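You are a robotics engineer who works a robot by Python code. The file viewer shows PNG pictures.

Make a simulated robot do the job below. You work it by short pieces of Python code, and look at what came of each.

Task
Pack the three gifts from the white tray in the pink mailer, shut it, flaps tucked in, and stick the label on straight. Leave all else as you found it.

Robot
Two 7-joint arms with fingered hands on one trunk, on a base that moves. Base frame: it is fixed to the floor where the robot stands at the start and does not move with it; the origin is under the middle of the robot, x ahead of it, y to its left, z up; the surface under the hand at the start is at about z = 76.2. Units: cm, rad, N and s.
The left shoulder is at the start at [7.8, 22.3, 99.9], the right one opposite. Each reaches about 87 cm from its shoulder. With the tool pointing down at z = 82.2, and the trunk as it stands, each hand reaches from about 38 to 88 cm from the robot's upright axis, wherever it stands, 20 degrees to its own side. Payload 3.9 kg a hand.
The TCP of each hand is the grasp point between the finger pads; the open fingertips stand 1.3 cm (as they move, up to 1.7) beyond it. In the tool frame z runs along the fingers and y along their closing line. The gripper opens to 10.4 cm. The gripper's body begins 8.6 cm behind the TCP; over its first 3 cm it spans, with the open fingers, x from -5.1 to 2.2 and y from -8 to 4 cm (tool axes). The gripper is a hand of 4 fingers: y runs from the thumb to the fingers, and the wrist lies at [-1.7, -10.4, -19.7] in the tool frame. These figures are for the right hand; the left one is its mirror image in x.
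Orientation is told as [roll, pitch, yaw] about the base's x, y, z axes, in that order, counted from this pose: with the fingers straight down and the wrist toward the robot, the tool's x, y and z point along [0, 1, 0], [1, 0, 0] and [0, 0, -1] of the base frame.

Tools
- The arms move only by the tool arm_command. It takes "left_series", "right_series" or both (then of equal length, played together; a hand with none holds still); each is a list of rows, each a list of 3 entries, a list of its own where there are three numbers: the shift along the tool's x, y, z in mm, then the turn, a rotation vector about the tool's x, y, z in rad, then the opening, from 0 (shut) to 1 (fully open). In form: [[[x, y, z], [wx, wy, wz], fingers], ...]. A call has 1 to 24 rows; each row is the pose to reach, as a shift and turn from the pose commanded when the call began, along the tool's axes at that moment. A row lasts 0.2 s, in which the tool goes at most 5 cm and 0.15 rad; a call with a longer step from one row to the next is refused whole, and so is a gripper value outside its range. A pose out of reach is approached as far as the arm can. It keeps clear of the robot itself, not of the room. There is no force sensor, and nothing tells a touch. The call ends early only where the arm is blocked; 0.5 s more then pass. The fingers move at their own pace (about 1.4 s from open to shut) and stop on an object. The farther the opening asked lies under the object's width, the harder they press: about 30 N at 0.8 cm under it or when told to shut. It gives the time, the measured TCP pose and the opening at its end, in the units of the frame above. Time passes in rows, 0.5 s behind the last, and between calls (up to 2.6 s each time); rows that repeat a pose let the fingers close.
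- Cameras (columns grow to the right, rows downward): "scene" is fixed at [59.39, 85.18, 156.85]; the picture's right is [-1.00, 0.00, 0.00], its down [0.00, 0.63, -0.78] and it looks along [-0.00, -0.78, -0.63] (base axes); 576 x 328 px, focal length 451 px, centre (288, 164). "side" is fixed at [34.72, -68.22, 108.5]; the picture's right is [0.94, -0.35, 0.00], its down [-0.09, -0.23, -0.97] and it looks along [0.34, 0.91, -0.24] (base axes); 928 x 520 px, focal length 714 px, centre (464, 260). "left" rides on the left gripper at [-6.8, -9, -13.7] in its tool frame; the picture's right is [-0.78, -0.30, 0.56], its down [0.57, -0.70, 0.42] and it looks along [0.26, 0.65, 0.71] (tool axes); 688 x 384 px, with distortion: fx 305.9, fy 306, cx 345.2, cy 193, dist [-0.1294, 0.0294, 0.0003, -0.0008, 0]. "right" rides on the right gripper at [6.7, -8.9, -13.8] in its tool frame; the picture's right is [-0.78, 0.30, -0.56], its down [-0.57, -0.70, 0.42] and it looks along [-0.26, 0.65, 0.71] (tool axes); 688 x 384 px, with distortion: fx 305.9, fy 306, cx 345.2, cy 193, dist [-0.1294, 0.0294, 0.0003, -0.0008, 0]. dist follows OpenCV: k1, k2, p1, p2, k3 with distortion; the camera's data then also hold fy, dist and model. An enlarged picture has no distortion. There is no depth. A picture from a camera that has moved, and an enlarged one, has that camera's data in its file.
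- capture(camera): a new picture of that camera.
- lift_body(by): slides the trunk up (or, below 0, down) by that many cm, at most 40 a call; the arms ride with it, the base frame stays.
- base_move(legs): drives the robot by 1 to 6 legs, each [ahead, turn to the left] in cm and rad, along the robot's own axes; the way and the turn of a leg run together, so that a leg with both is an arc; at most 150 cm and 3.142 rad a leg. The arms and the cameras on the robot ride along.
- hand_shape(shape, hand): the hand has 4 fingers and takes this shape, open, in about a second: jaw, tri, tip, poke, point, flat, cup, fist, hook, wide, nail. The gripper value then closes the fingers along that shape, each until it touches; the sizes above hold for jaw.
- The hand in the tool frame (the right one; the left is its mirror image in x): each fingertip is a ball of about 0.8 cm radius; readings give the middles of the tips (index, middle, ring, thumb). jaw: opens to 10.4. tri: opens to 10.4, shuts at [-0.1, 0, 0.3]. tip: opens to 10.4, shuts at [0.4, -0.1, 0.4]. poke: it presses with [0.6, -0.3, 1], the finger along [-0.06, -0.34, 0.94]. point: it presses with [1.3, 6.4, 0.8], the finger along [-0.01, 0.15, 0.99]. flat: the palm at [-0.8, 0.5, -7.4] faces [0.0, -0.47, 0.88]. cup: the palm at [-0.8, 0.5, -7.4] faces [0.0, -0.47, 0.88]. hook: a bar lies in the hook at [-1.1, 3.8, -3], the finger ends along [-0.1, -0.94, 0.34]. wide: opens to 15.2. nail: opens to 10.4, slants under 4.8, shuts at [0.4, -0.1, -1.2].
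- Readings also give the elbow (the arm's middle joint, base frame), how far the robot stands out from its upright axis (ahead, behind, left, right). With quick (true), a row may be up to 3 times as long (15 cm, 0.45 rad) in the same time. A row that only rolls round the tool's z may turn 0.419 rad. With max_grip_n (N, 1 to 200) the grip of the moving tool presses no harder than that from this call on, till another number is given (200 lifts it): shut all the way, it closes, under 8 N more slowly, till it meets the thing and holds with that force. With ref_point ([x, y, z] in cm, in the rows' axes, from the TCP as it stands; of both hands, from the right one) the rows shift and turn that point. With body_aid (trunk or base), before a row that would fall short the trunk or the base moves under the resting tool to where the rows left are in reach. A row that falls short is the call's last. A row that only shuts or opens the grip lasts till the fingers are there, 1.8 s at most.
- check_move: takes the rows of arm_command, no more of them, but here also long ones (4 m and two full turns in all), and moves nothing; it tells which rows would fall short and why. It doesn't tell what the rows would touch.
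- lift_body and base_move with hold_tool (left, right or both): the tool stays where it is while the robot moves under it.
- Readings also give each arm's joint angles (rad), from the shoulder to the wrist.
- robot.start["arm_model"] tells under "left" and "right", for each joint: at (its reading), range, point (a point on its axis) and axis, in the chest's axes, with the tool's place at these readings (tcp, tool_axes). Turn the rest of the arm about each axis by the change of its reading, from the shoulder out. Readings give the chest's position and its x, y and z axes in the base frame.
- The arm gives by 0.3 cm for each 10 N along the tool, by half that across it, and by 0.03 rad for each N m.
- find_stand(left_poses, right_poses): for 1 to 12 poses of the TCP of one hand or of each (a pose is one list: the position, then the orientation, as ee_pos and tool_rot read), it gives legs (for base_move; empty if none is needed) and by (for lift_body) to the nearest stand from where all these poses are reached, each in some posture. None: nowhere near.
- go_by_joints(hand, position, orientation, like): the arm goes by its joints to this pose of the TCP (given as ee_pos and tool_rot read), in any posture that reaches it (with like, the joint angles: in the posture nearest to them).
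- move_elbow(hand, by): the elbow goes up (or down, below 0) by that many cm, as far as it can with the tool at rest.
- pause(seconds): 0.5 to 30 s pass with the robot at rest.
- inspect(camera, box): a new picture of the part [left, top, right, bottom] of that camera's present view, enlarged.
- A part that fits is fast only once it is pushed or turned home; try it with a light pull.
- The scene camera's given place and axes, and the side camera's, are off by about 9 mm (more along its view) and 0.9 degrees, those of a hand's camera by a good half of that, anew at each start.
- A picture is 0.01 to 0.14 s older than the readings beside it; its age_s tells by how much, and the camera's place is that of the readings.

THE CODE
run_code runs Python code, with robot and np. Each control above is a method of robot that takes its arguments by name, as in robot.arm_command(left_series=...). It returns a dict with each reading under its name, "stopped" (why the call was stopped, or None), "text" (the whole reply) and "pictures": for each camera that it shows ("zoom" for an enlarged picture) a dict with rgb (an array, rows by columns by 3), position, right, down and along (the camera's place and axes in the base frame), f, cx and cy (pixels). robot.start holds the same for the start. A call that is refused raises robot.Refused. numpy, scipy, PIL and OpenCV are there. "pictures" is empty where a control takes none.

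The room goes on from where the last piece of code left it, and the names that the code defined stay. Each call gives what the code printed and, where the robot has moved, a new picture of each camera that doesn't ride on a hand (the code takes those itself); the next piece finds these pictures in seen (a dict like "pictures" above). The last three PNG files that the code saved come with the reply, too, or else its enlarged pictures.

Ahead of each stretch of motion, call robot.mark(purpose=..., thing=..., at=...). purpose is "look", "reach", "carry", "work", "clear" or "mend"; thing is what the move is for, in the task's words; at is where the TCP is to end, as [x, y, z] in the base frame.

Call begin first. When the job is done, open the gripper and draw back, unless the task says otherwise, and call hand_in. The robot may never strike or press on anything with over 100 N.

Request:
begin()

```text
The code runs in /workdir/runs/start0.
t: 0.0
left_ee_pos: [48.04, 23.13, 88.36]
left_tool_rot: [-0.001, -0.001, 0.0]
left_opening: 10.4
left_shape: jaw
left_fingertips: [[-1.11, 5.94, 0.28], [1.14, 5.96, 0.41], [3.48, 5.97, -0.03], [0.01, -5.92, 0.07]]
left_joint angles: [0.41, 0.675, -0.08, 2.454, 0.642, -2.007, 0.695]
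left_elbow: [21.3, 39.47, 80.59]
right_ee_pos: [56.2, -26.37, 90.42]
right_tool_rot: [0.0, 0.0, 0.0]
right_opening: 10.37
right_shape: jaw
right_fingertips: [[1.15, 5.98, 0.31], [-1.11, 6.01, 0.42], [-3.59, 5.85, -0.05], [0.05, -6.0, 0.08]]
right_joint angles: [0.613, 0.496, 0.003, 2.101, 0.48, -1.997, 0.403]
right_elbow: [27.02, -34.12, 80.93]
trunk travel left (down, up): [-45.0, 49.0]
robot x, y, heading: [-0.08, 0.09, 0.003]
stands out: [64.0, 23.5, 46.5, 40.9]
chest position: [-0.0, 0.04, 99.66]
chest axes: [[1.0, 0.0, -0.0002], [0.0, 1.0, 0.0], [0.0002, 0.0, 1.0]]
at 0 s; pictures: scene, side
```

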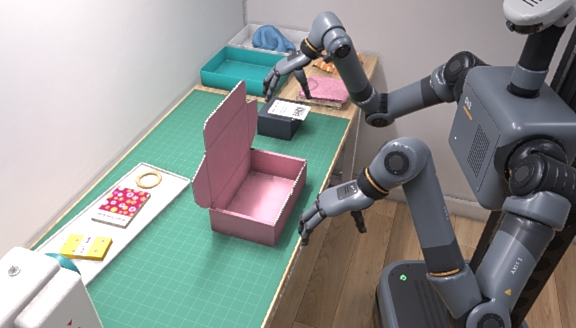

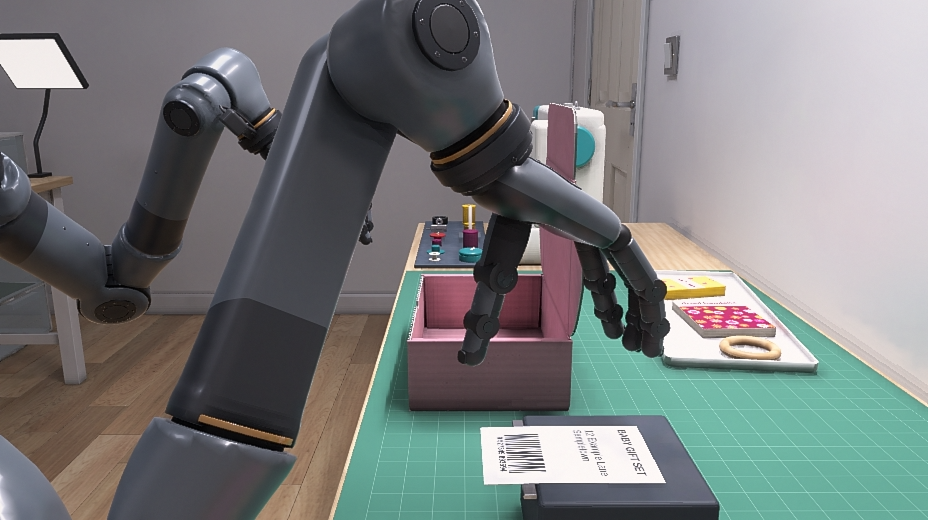

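```python
from PIL import Image
import cv2, json
print(robot.start.keys())
print(json.dumps(robot.start['arm_model'])[:3000])
def save(p,name,sc=1):
    im=Image.fromarray(p['rgb'].astype(np.uint8))
    if sc!=1: im=im.resize((int(im.width*sc),int(im.height*sc)),Image.LANCZOS)
    im.save(name)
def cap(cam):
    r=robot.capture(camera=cam); return r['pictures'][cam]
def insp(cam,box):
    r=robot.inspect(camera=cam,box=box); return r['pictures']['zoom']
L0=cap('left');R0=cap('right')
print({k:v for k,v in L0.items() if k!='rgb'})
print({k:v for k,v in R0.items() if k!='rgb'})
save(L0,'l.png',1.5);save(R0,'r.png',1.5)
z=insp('scene',[170,70,330,260]);print(z['rgb'].shape,{k:v for k,v in z.items() if k!='rgb'});save(z,'z.png')
```

```text
dict_keys(['stopped', 'text', 't', 'left_ee_pos', 'left_tool_rot', 'left_opening', 'left_shape', 'left_fingertips', 'left_joint angles', 'left_elbow', 'right_ee_pos', 'right_tool_rot', 'right_opening', 'right_shape', 'right_fingertips', 'right_joint angles', 'right_elbow', 'trunk travel left (down, up)', 'robot x, y, heading', 'stands out', 'chest position', 'chest axes', 'pictures', 'arm_model'])
{"left": {"at": [0.41033, 0.67544, -0.08098, 2.45306, 0.64141, -2.00695, 0.69499], "range": [[-1.15192, 2.96706], [-0.40143, 2.56563], [-2.56563, 2.56563], [0.03491, 2.51327], [-2.86234, 2.86234], [-2.00713, 2.00713], [-3.00197, 3.00197]], "point": [[6.98, 15.35, 0.01], [7.8, 22.25, 0.17], [11.02, 27.48, -5.96], [21.29, 39.14, -19.27], [27.42, 33.53, -11.6], [37.56, 24.8, 8.3], [40.87, 24.8, 3.91]], "axis": [[0.0, -0.9553, -0.2955], [0.917, -0.1179, 0.3812], [-0.3712, -0.6025, 0.7066], [0.0717, -0.7773, -0.6251], [-0.3017, 0.5805, -0.7563], [-0.5114, -0.768, -0.3854], [-0.6018, 0.0, 0.7986]], "slides": [false, false, false, false, false, false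, false], "tcp": [48.0, 23.12, -11.35], "tool_axes": [[0.0, 1.0, 0.0], [1.0, 0.0, 0.0], [0.0, 0.0, -1.0]]}, "right": {"at": [0.61209, 0.49498, 0.00314, 2.10207, 0.47909, -1.99701, 0.40335], "range": [[-1.15192, 2.96706], [-0.40143, 2.56563], [-2.56563, 2.56563], [0.03491, 2.51327], [-2.86234, 2.86234], [-2.00713, 2.00713], [-3.00197, 3.00197]], "point": [[6.98, -15.36, 0.01], [8.17, -22.2, 0.36], [13.06, -25.86, -5.79], [26.91, -33.91, -18.52], [34.17, -30.84, -10.41], [45.82, -28.2, 10.37], [49.14, -28.2, 5.98]], "axis": [[0.0, -0.9553, 0.2955], [-0.8183, -0.1698, -0.5491], [0.5638, -0.4223, -0.7097], [-0.1139, -0.8909, 0.4396], [0.4196, 0.3579, 0.8342], [0.314, -0.9195, 0.2366], [0.602, 0.0002, -0.7985]], "slides": [false, false, false, false, false, false, false], "tcp": [56.27, -26.52, -9.28], "tool_axes": [[-0.0006, 1.0, -0.0003], [1.0, 0.0006, 0.0002], [0.0002, -0.0003, -1.0]]}}
{'position': array([ 39.  ,  16.1 , 102.16]), 'right': array([-0.2962, -0.7749, -0.5583]), 'down': array([-0.7013,  0.5732, -0.4236]), 'along': array([ 0.6483,  0.2661, -0.7133]), 'f': 305.9, 'cx': 345.2, 'cy': 193.0, 'fy': 306.0, 'dist': array([-0.1294,  0.0294,  0.0003, -0.0008,  0.    ]), 'model': 'radial', 'age_s': 0.034}
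{'position': array([ 47.47, -19.83, 104.2 ]), 'right': array([ 0.2967, -0.7752,  0.5577]), 'down': array([-0.7005, -0.5736, -0.4247]), 'along': array([ 0.6491, -0.2646, -0.7131]), 'f': 305.9, 'cx': 345.2, 'cy': 193.0, 'fy': 306.0, 'dist': array([-0.1294,  0.0294,  0.0003, -0.0008,  0.    ]), 'model': 'radial', 'age_s': 0.028}
(328, 576, 3) {'position': array([ 59.39,  85.18, 156.85]), 'right': array([-1.    ,  0.0031,  0.    ]), 'down': array([ 0.002 ,  0.6309, -0.7759]), 'along': array([-0.0024, -0.7759, -0.6309]), 'f': 777.9, 'cx': 353.6, 'cy': 162.3, 'age_s': 0.022}
at 0 s; pictures: l.png, r.png, z.png
```

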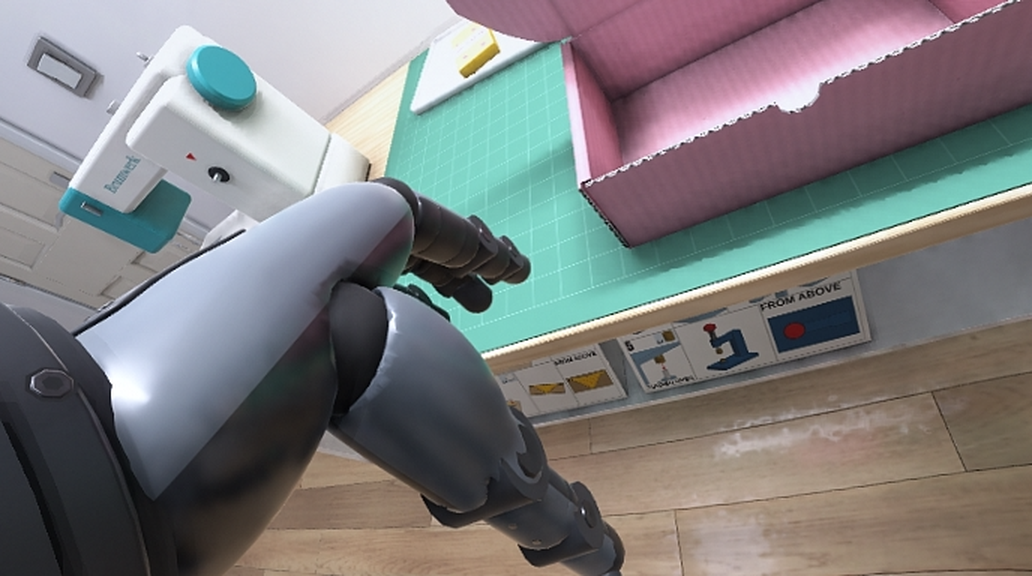

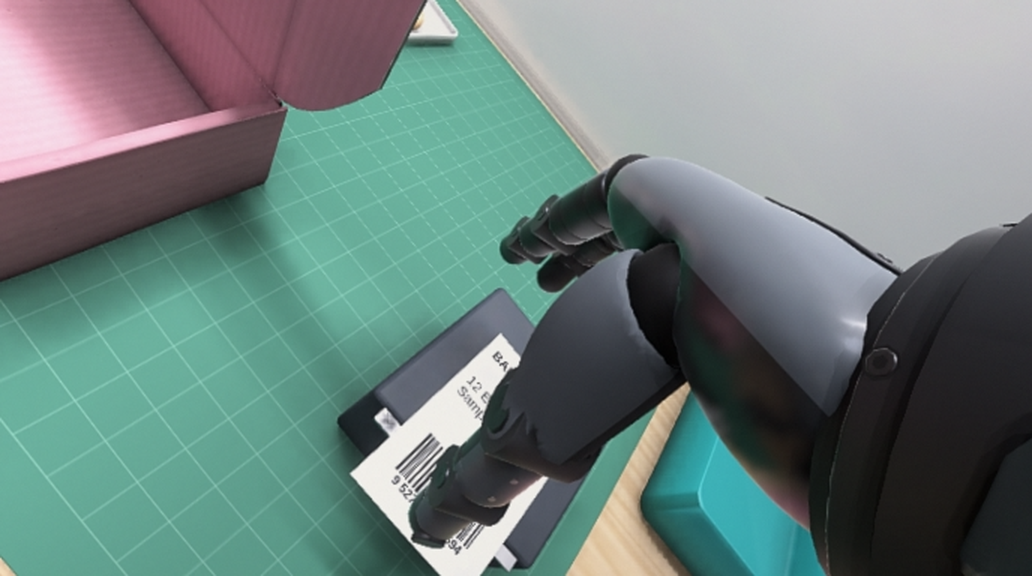

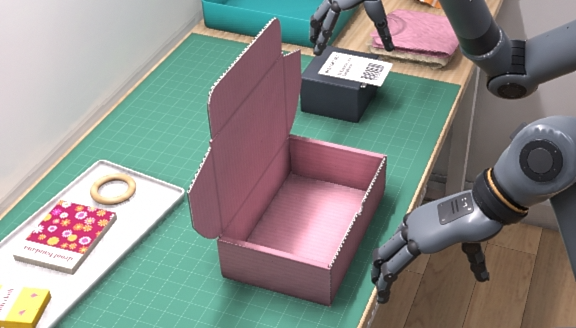

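```python
z1=insp('scene',[180,70,320,165]);save(z1,'z1.png',2)
z2=insp('scene',[180,150,320,250]);save(z2,'z2.png',2)
z3=insp('left',[310,160,600,300]);save(z3,'z3.png',1.6)
```

```text
at 0 s; pictures: z1.png, z2.png, z3.png
```

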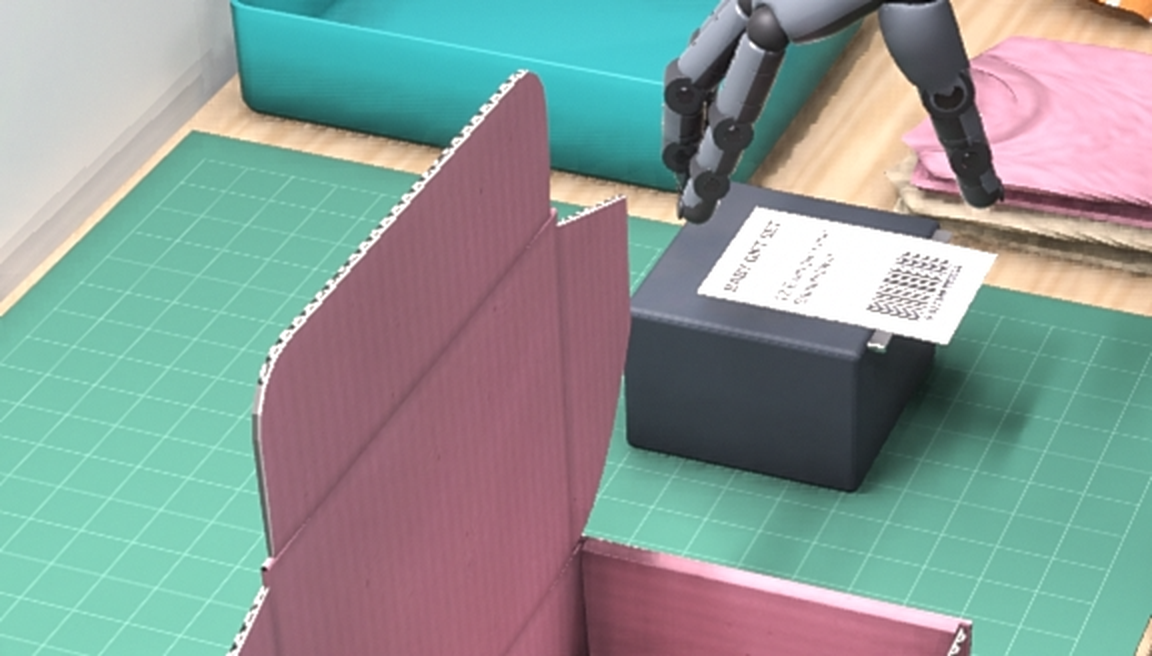

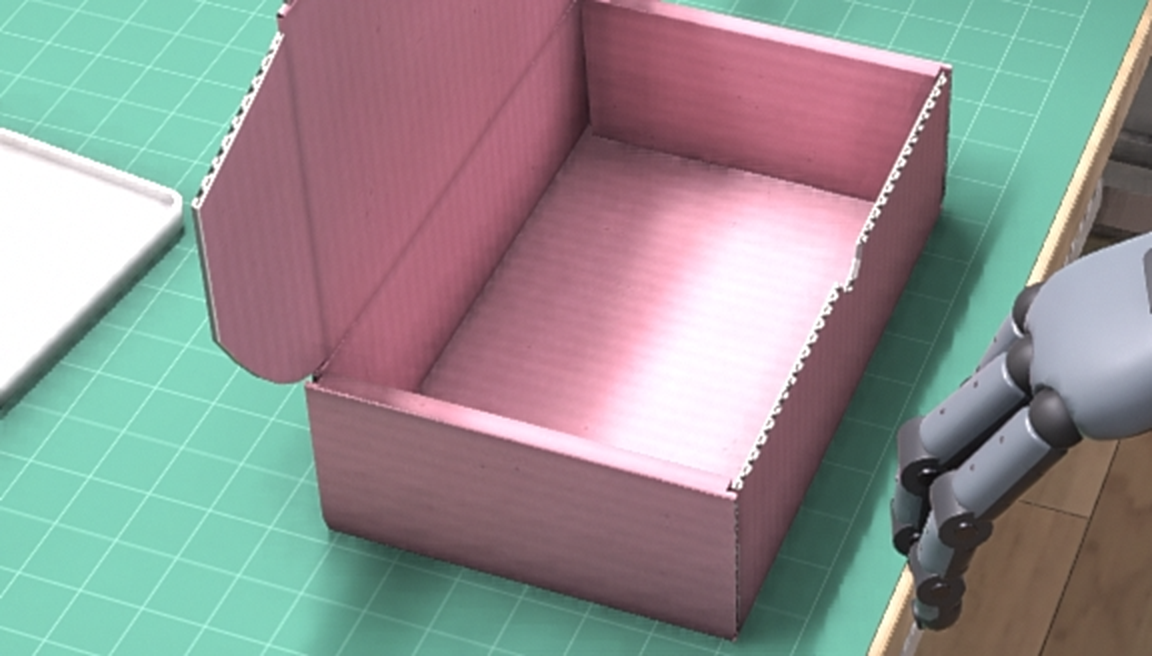

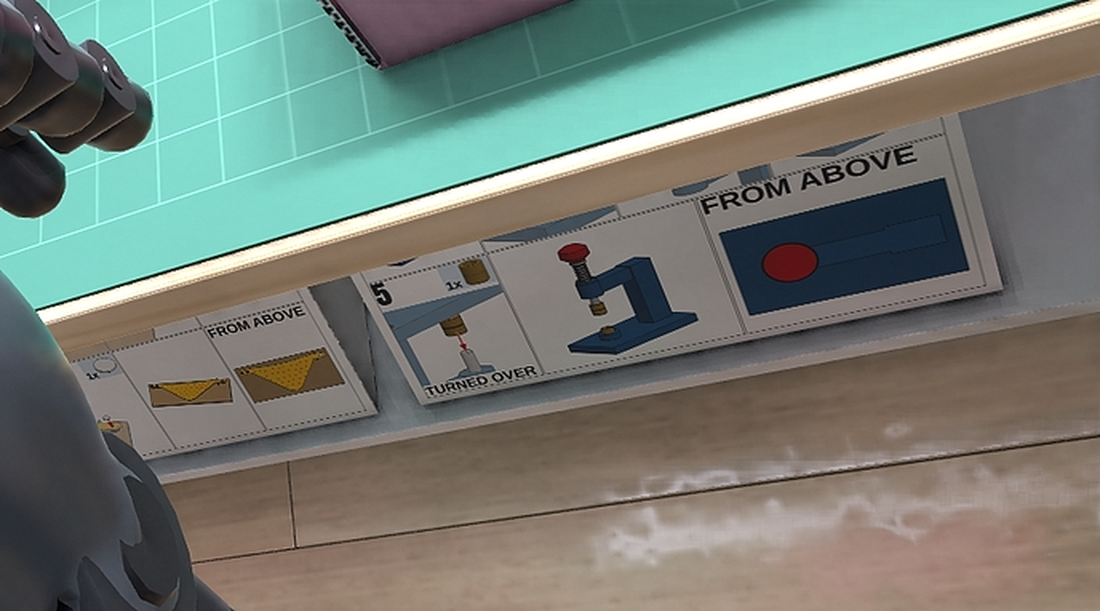

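```python
z1=insp('side',[390,85,680,420]);save(z1,'z1.png',1.6)
z2=insp('side',[640,255,830,380]);save(z2,'z2.png',1.3)
z3=insp('scene',[30,150,200,290]);save(z3,'z3.png',2)
```

```text
at 0 s; pictures: z1.png, z2.png, z3.png
```

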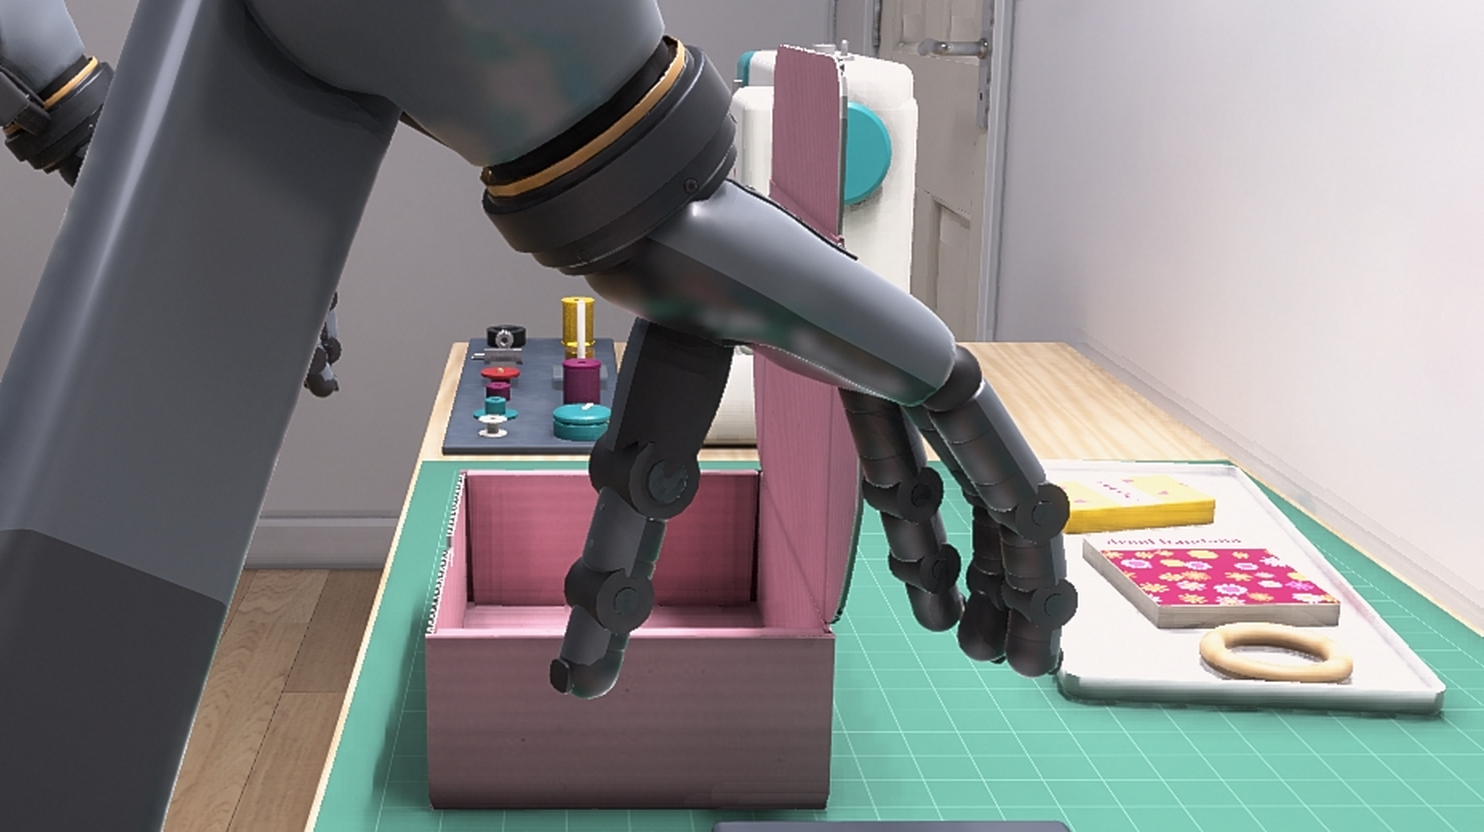

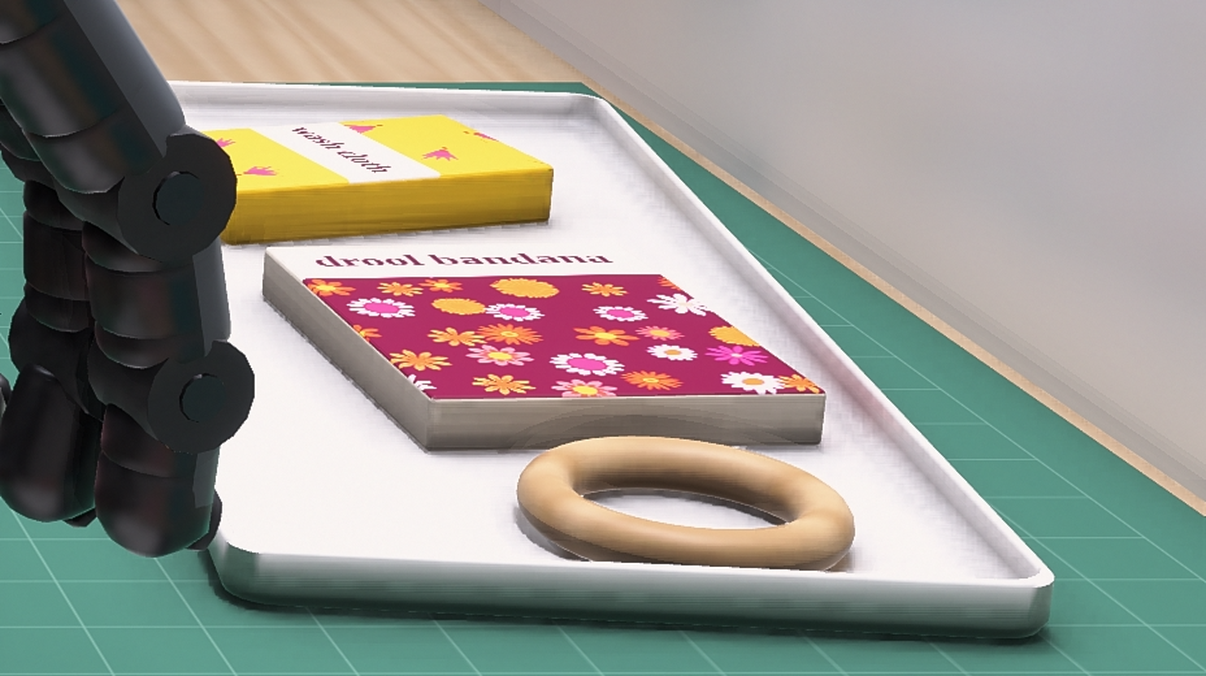

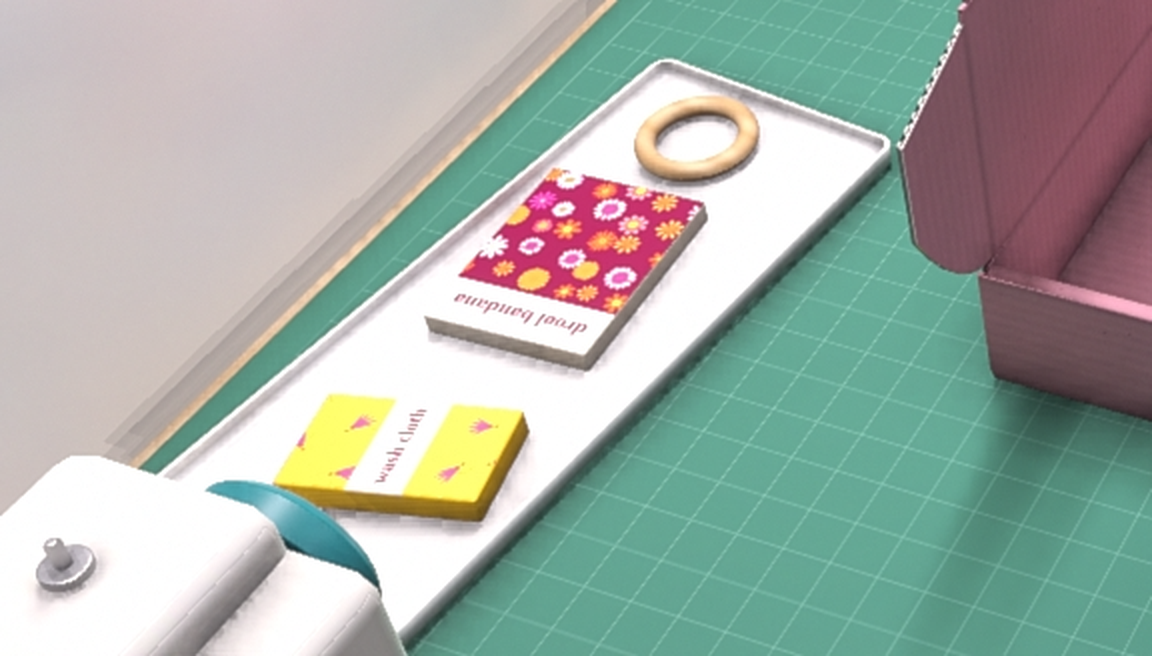

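```python
from scipy.spatial.transform import Rotation as Rot
from scipy.optimize import least_squares
import pickle
def mosaic(cam,W,H,box,k=4):
    # returns picture dict at k x zoom covering box
    l,t,r,b=box
    base=cap(cam)
    f0,cx0,cy0=base['f'],base['cx'],base['cy']
    tw,th=W/k,H/k
    out=np.zeros((int((b-t)*k),int((r-l)*k),3),np.uint8)
    fo=f0*k; cxo=(cx0-l)*k; cyo=(cy0-t)*k
    y=t
    while y<b:
        x=l
        while x<r:
            x0=min(x,W-tw);y0=min(y,H-th)
            z=insp(cam,[x0,y0,x0+tw,y0+th])
            s=z['f']/fo
            M=np.array([[s,0,z['cx']-s*cxo+0.5*s-0.5],[0,s,z['cy']-s*cyo+0.5*s-0.5]])
            w=cv2.warpAffine(z['rgb'].astype(np.uint8),M,(out.shape[1],out.shape[0]),flags=cv2.INTER_LINEAR|cv2.WARP_INVERSE_MAP,borderMode=cv2.BORDER_REPLICATE)
            m=cv2.warpAffine(np.ones(z['rgb'].shape[:2],np.uint8),M,(out.shape[1],out.shape[0]),flags=cv2.INTER_NEAREST|cv2.WARP_INVERSE_MAP)>0
            out[m]=w[m]
            x+=tw-1
        y+=th-1
    p={kk:base[kk] for kk in ['position','right','down','along']}
    p.update(rgb=out,f=fo,cx=cxo,cy=cyo)
    return p
SC0=mosaic('scene',576,328,[0,0,576,328],4)
SD0=mosaic('side',928,520,[0,0,928,520],3)
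print(SC0['rgb'].shape,SD0['rgb'].shape)
print({k:v for k,v in SC0.items() if k!='rgb'},{k:v for k,v in SD0.items() if k!='rgb'})
def crop(p,box,name,sc=1,grid=50,marks=None):
    l,t,r,b=[int(v) for v in box]
    im=Image.fromarray(p['rgb'].astype(np.uint8)).crop((l,t,r,b)).resize((int((r-l)*sc),int((b-t)*sc)),Image.BICUBIC)
    a=np.array(im).copy()
    if grid:
        for x in range((l//grid+1)*grid,r,grid):
            X=int((x-l)*sc);cv2.line(a,(X,0),(X,8),(255,255,0),1);cv2.putText(a,str(x),(X-14,20),0,0.38,(255,255,0),1)
        for y in range((t//grid+1)*grid,b,grid):
            Y=int((y-t)*sc);cv2.line(a,(0,Y),(8,Y),(255,255,0),1);cv2.putText(a,str(y),(10,Y+4),0,0.38,(255,255,0),1)
    if marks is not None:
        for m in marks:
            cv2.drawMarker(a,(int(round((m[0]-l)*sc-0.5)),int(round((m[1]-t)*sc-0.5))),(0,0,255),cv2.MARKER_CROSS,9,1)
    Image.fromarray(a).save(name)
crop(SC0,[700,250,1400,1050],'a.png',1.5)
crop(SD0,[1150,250,2500,1560],'b.png',1)
```

```text
(1312, 2304, 3) (1560, 2784, 3)
{'position': array([ 59.39,  85.18, 156.85]), 'right': array([-1.    ,  0.0031,  0.    ]), 'down': array([ 0.002 ,  0.6309, -0.7759]), 'along': array([-0.0024, -0.7759, -0.6309]), 'f': 1802.4, 'cx': 1152.0, 'cy': 656.0} {'position': array([ 34.72, -68.22, 108.5 ]), 'right': array([ 0.9354, -0.3535,  0.    ]), 'down': array([-0.0853, -0.2256, -0.9705]), 'along': array([ 0.3431,  0.9078, -0.2412]), 'f': 2142.8999999999996, 'cx': 1392.0, 'cy': 780.0}
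at 0 s; pictures: a.png, b.png
```

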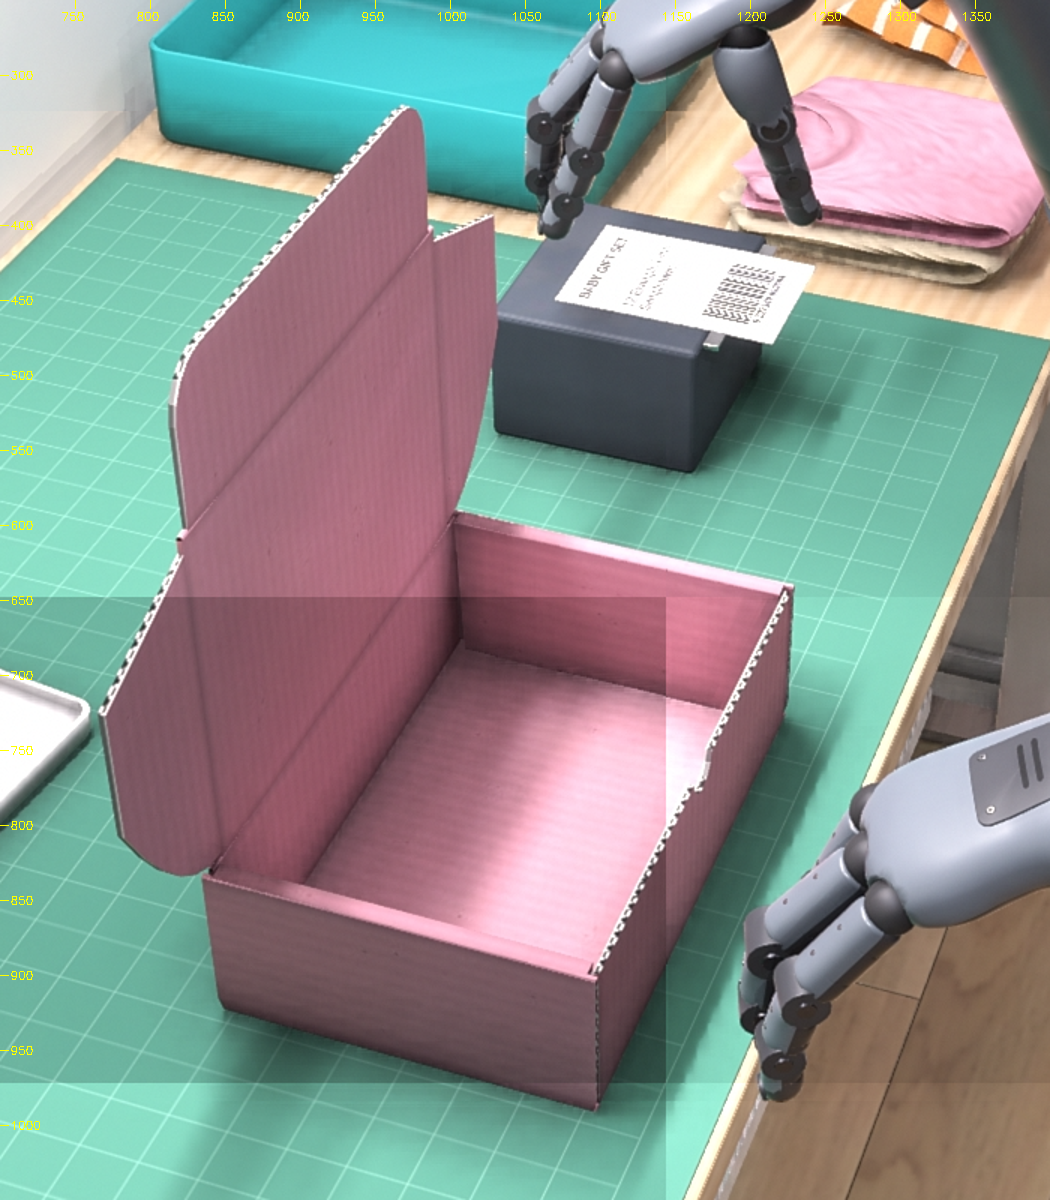

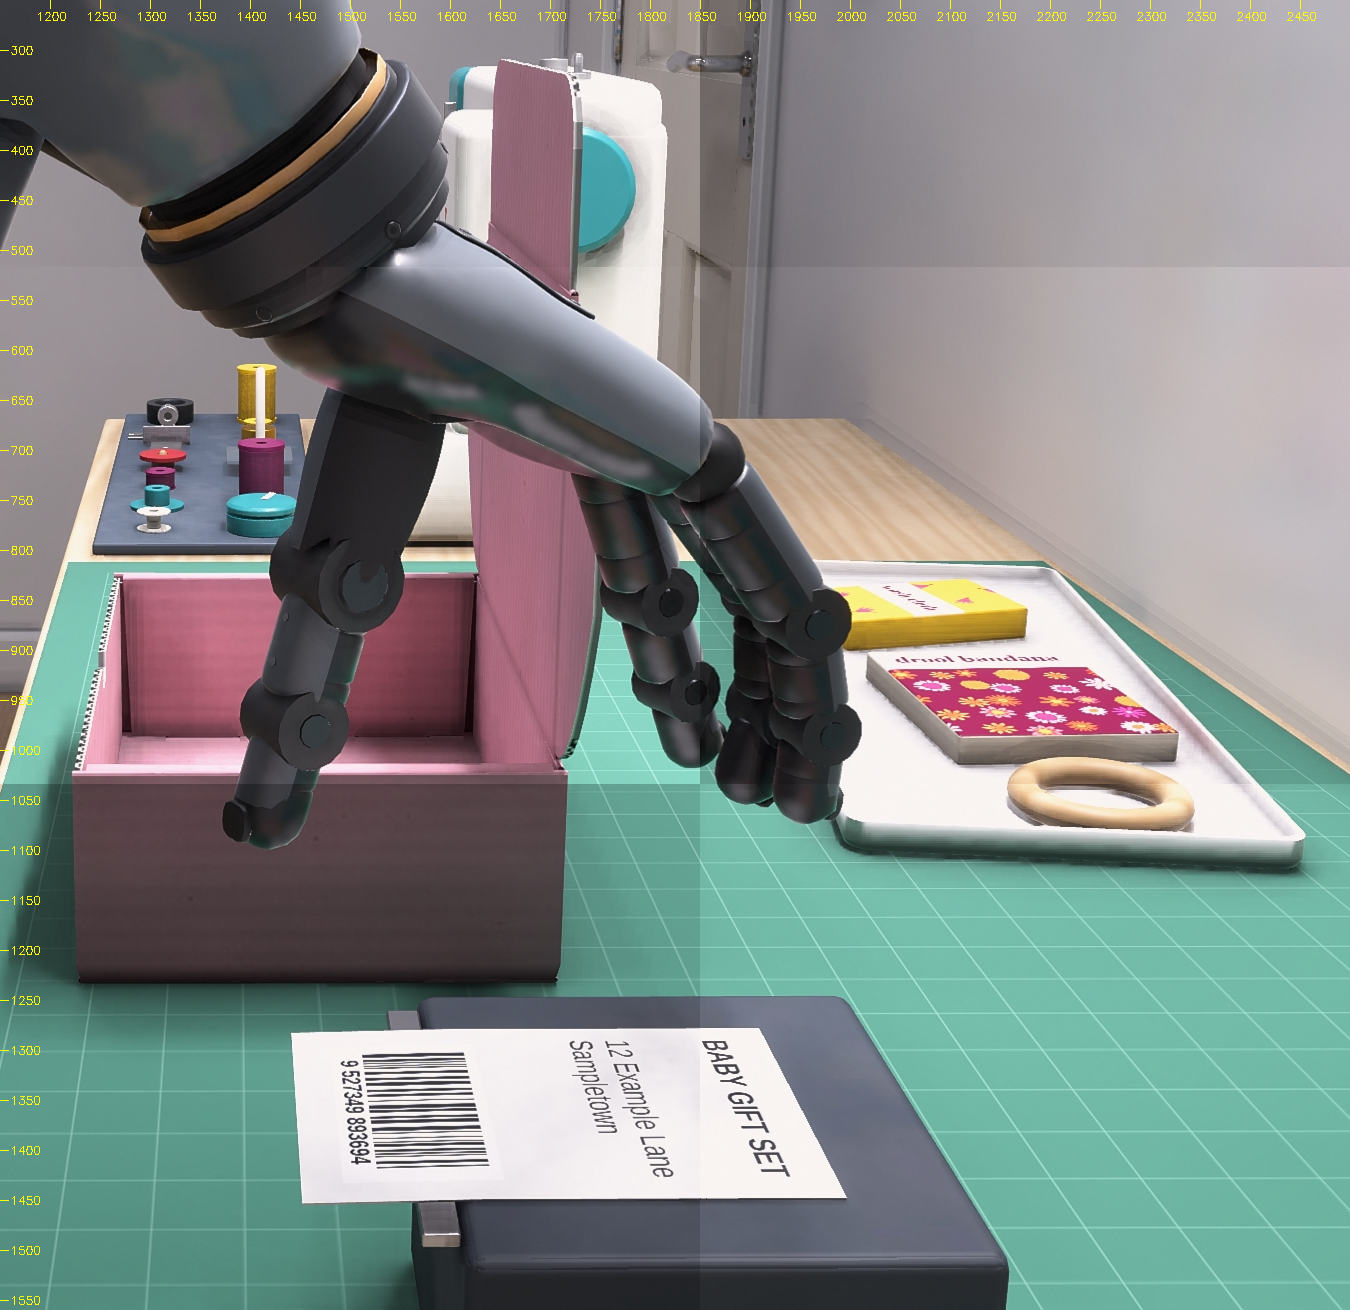

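```python
def strip(p): return {k:v for k,v in p.items() if k!='rgb'}
LA=insp('left',[344,0,688,192]);RA=insp('right',[0,0,344,192]);RB=insp('right',[170,180,514,384])
for p in (LA,RA,RB): print(p['rgb'].shape,strip(p))
crop(LA,[0,0,688,384],'a.png',2);crop(RA,[0,0,688,384],'b.png',2);crop(RB,[0,0,688,384],'c.png',2)
```

```text
(382, 688, 3) {'position': array([ 39.  ,  16.1 , 102.16]), 'right': array([-0.2962, -0.7749, -0.5583]), 'down': array([-0.7013,  0.5732, -0.4236]), 'along': array([ 0.6483,  0.2661, -0.7133]), 'f': 520.1, 'cx': 3.6, 'cy': 383.9, 'age_s': 0.034}
(382, 688, 3) {'position': array([ 47.47, -19.83, 104.2 ]), 'right': array([ 0.2967, -0.7752,  0.5577]), 'down': array([-0.7005, -0.5736, -0.4247]), 'along': array([ 0.6491, -0.2646, -0.7131]), 'f': 522.5, 'cx': 687.4, 'cy': 383.9, 'age_s': 0.028}
(382, 688, 3) {'position': array([ 47.47, -19.83, 104.2 ]), 'right': array([ 0.2967, -0.7752,  0.5577]), 'down': array([-0.7005, -0.5736, -0.4247]), 'along': array([ 0.6491, -0.2646, -0.7131]), 'f': 524.3, 'cx': 349.6, 'cy': 23.2, 'age_s': 0.028}
at 0 s; pictures: a.png, b.png, c.png
```

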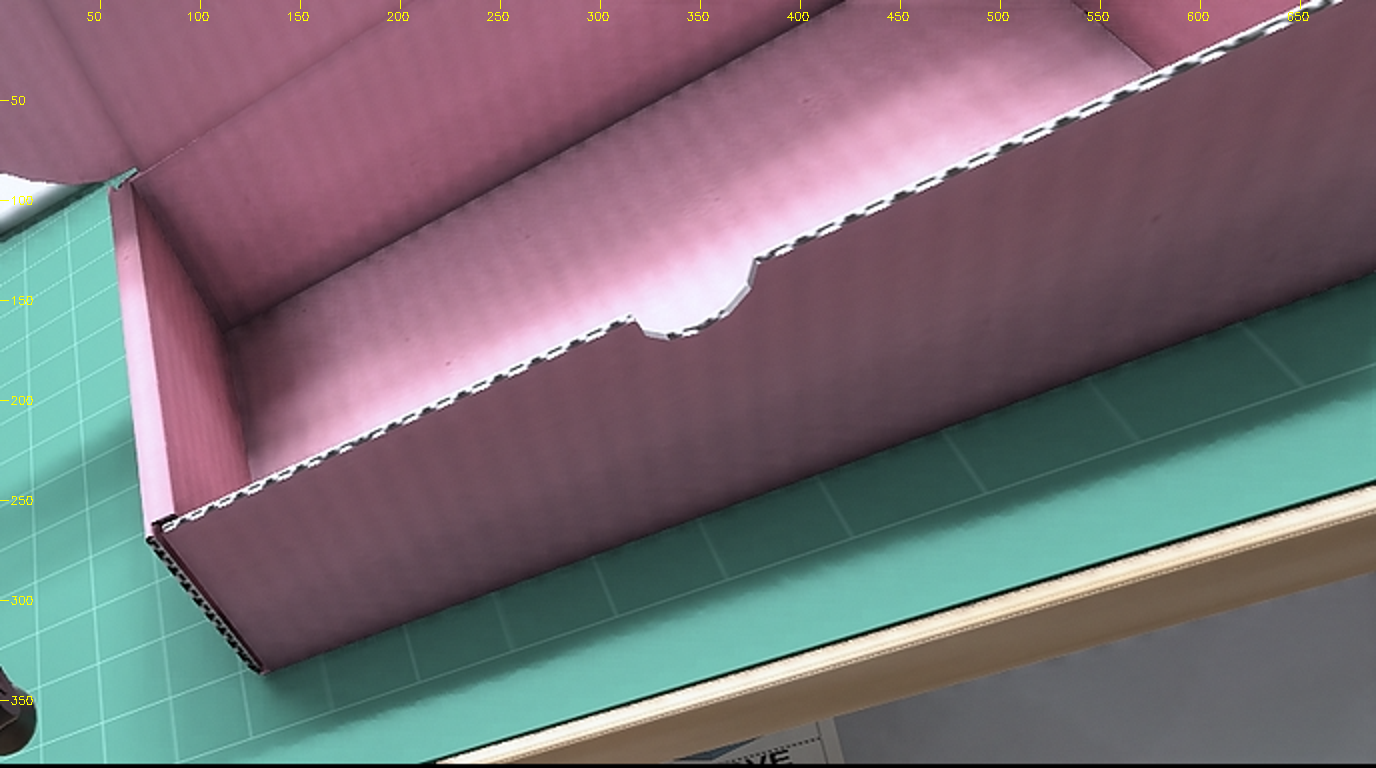

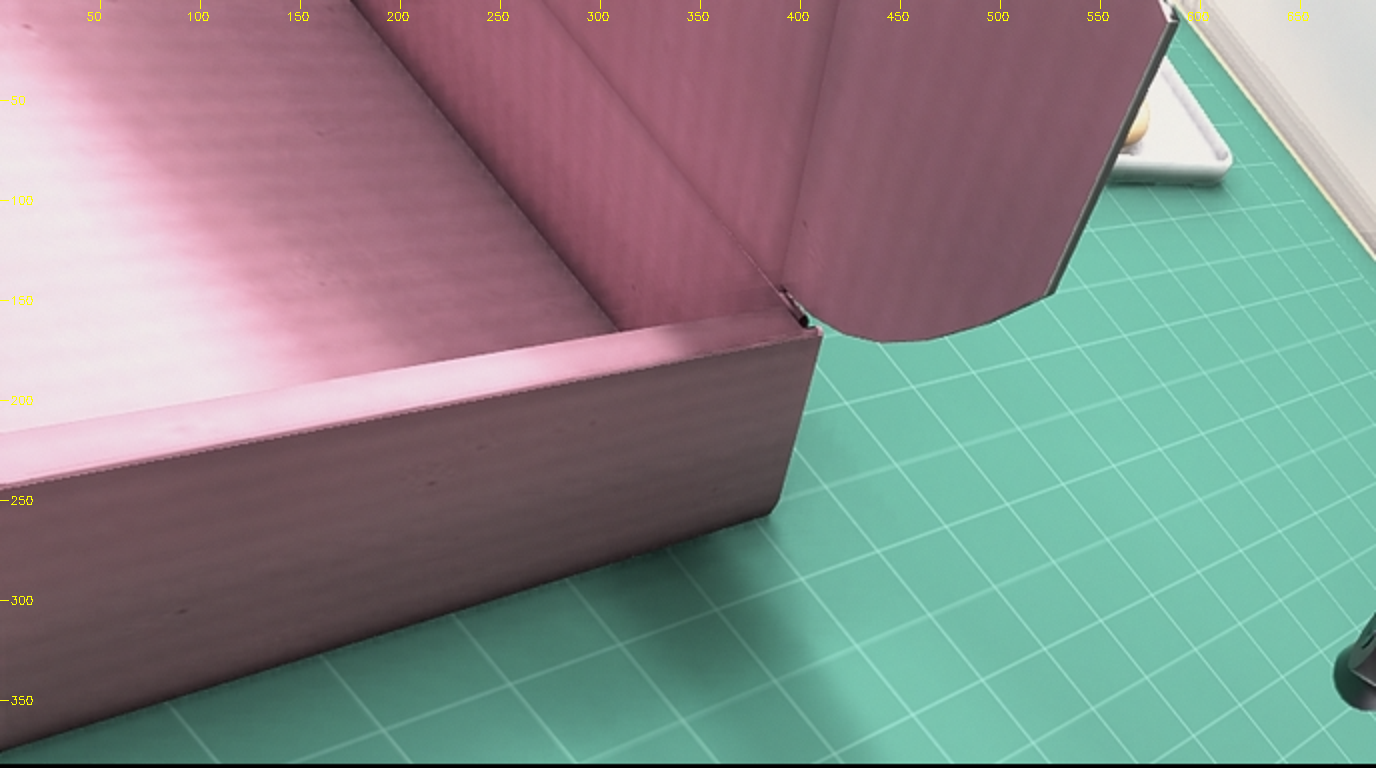

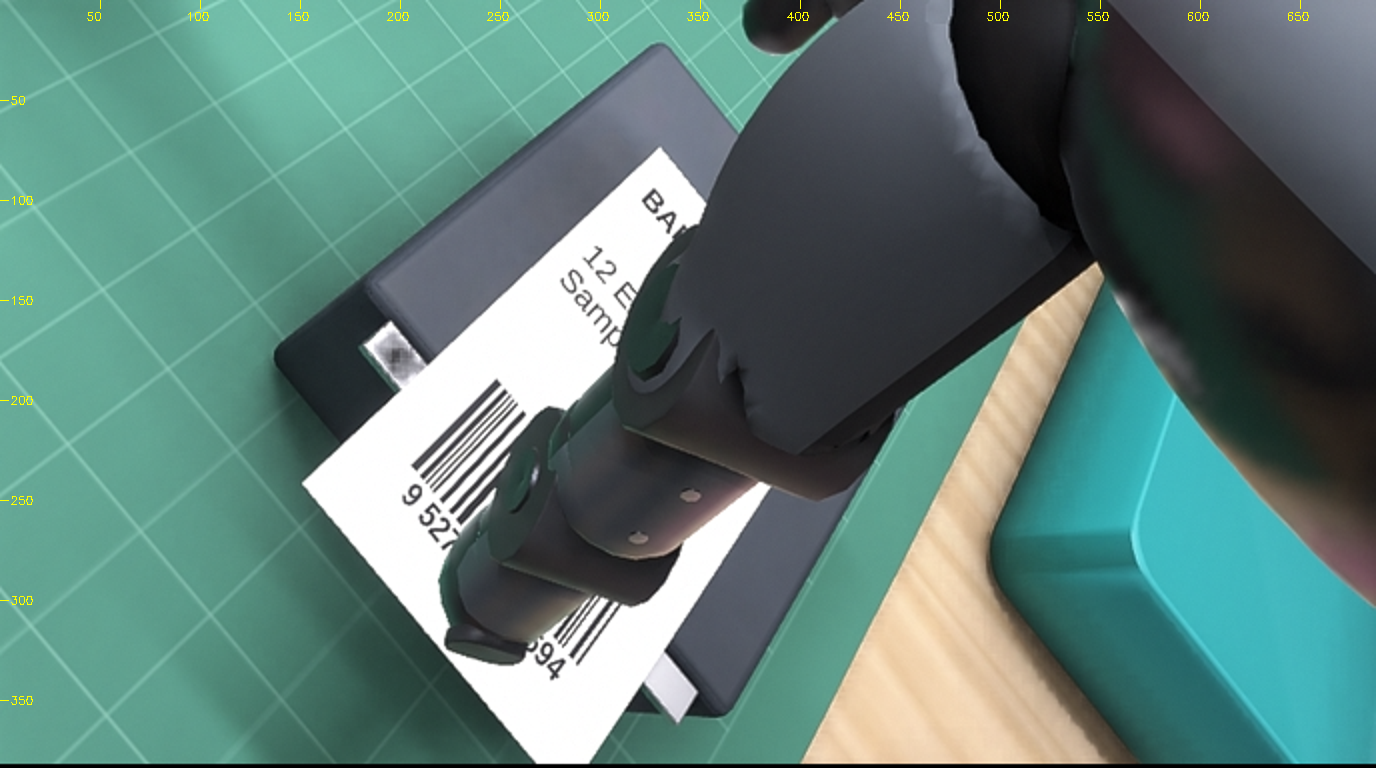

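```python
def ray(p,uv):
    d=p['along']+p['right']*(uv[0]-p['cx'])/p['f']+p['down']*(uv[1]-p['cy'])/p['f']
    return d/np.linalg.norm(d)
def onz(p,uv,z):
    d=ray(p,uv);return p['position']+d*(z-p['position'][2])/d[2]
def proj(p,X):
    X=np.asarray(X,float);v=X-p['position']
    zz=v@p['along'];x=(v@p['right'])/zz;y=(v@p['down'])/zz
    if 'dist' in p:
        k1,k2,p1,p2,k3=p['dist'];r2=x*x+y*y;s=1+k1*r2+k2*r2*r2
        x,y=x*s+2*p1*x*y+p2*(r2+2*x*x),y*s+p1*(r2+2*y*y)+2*p2*x*y
    return np.stack([p['cx']+p['f']*x,p['cy']+p['f']*y],-1)
def tri(obs):
    A=np.zeros((3,3));b=np.zeros(3)
    for p,uv in obs:
        d=ray(p,uv);M=np.eye(3)-np.outer(d,d);A+=M;b+=M@p['position']
    X=np.linalg.solve(A,b)
    return X,[round(float(np.linalg.norm(np.cross(X-p['position'],ray(p,uv)))),2) for p,uv in obs]
R0m=np.array([[0,1,0],[1,0,0],[0,0,-1.]]).T
def rpy2R(r): return Rot.from_euler('xyz',r).as_matrix()@R0m
def R2rpy(R): return Rot.from_matrix(R@R0m.T).as_euler('xyz')
def tips(st,h):
    return np.array(st[h+'_ee_pos'])+np.array(st[h+'_fingertips'])@rpy2R(st[h+'_tool_rot']).T
st0=robot.start
T=np.vstack([tips(st0,'left'),tips(st0,'right')])
print(T)
crop(SC0,[200,620,800,1100],'a.png',2.3)
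crop(SC0,[1000,300,1520,1020],'b.png',2,marks=proj(SC0,T))
crop(SD0,[1000,600,2100,1150],'c.png',1.3,marks=proj(SD0,T))
```

```text
[[ 53.98027592  22.01972056  88.08705028]
 [ 54.00040816  24.26958943  87.95482041]
 [ 54.0099705   26.61002826  88.39248997]
 [ 42.12007297  23.13993     88.28407007]
 [ 62.18       -25.22        90.11      ]
 [ 62.21       -27.48        90.        ]
 [ 62.05       -29.96        90.47      ]
 [ 50.2        -26.32        90.34      ]]
at 0 s; pictures: a.png, b.png, c.png
```

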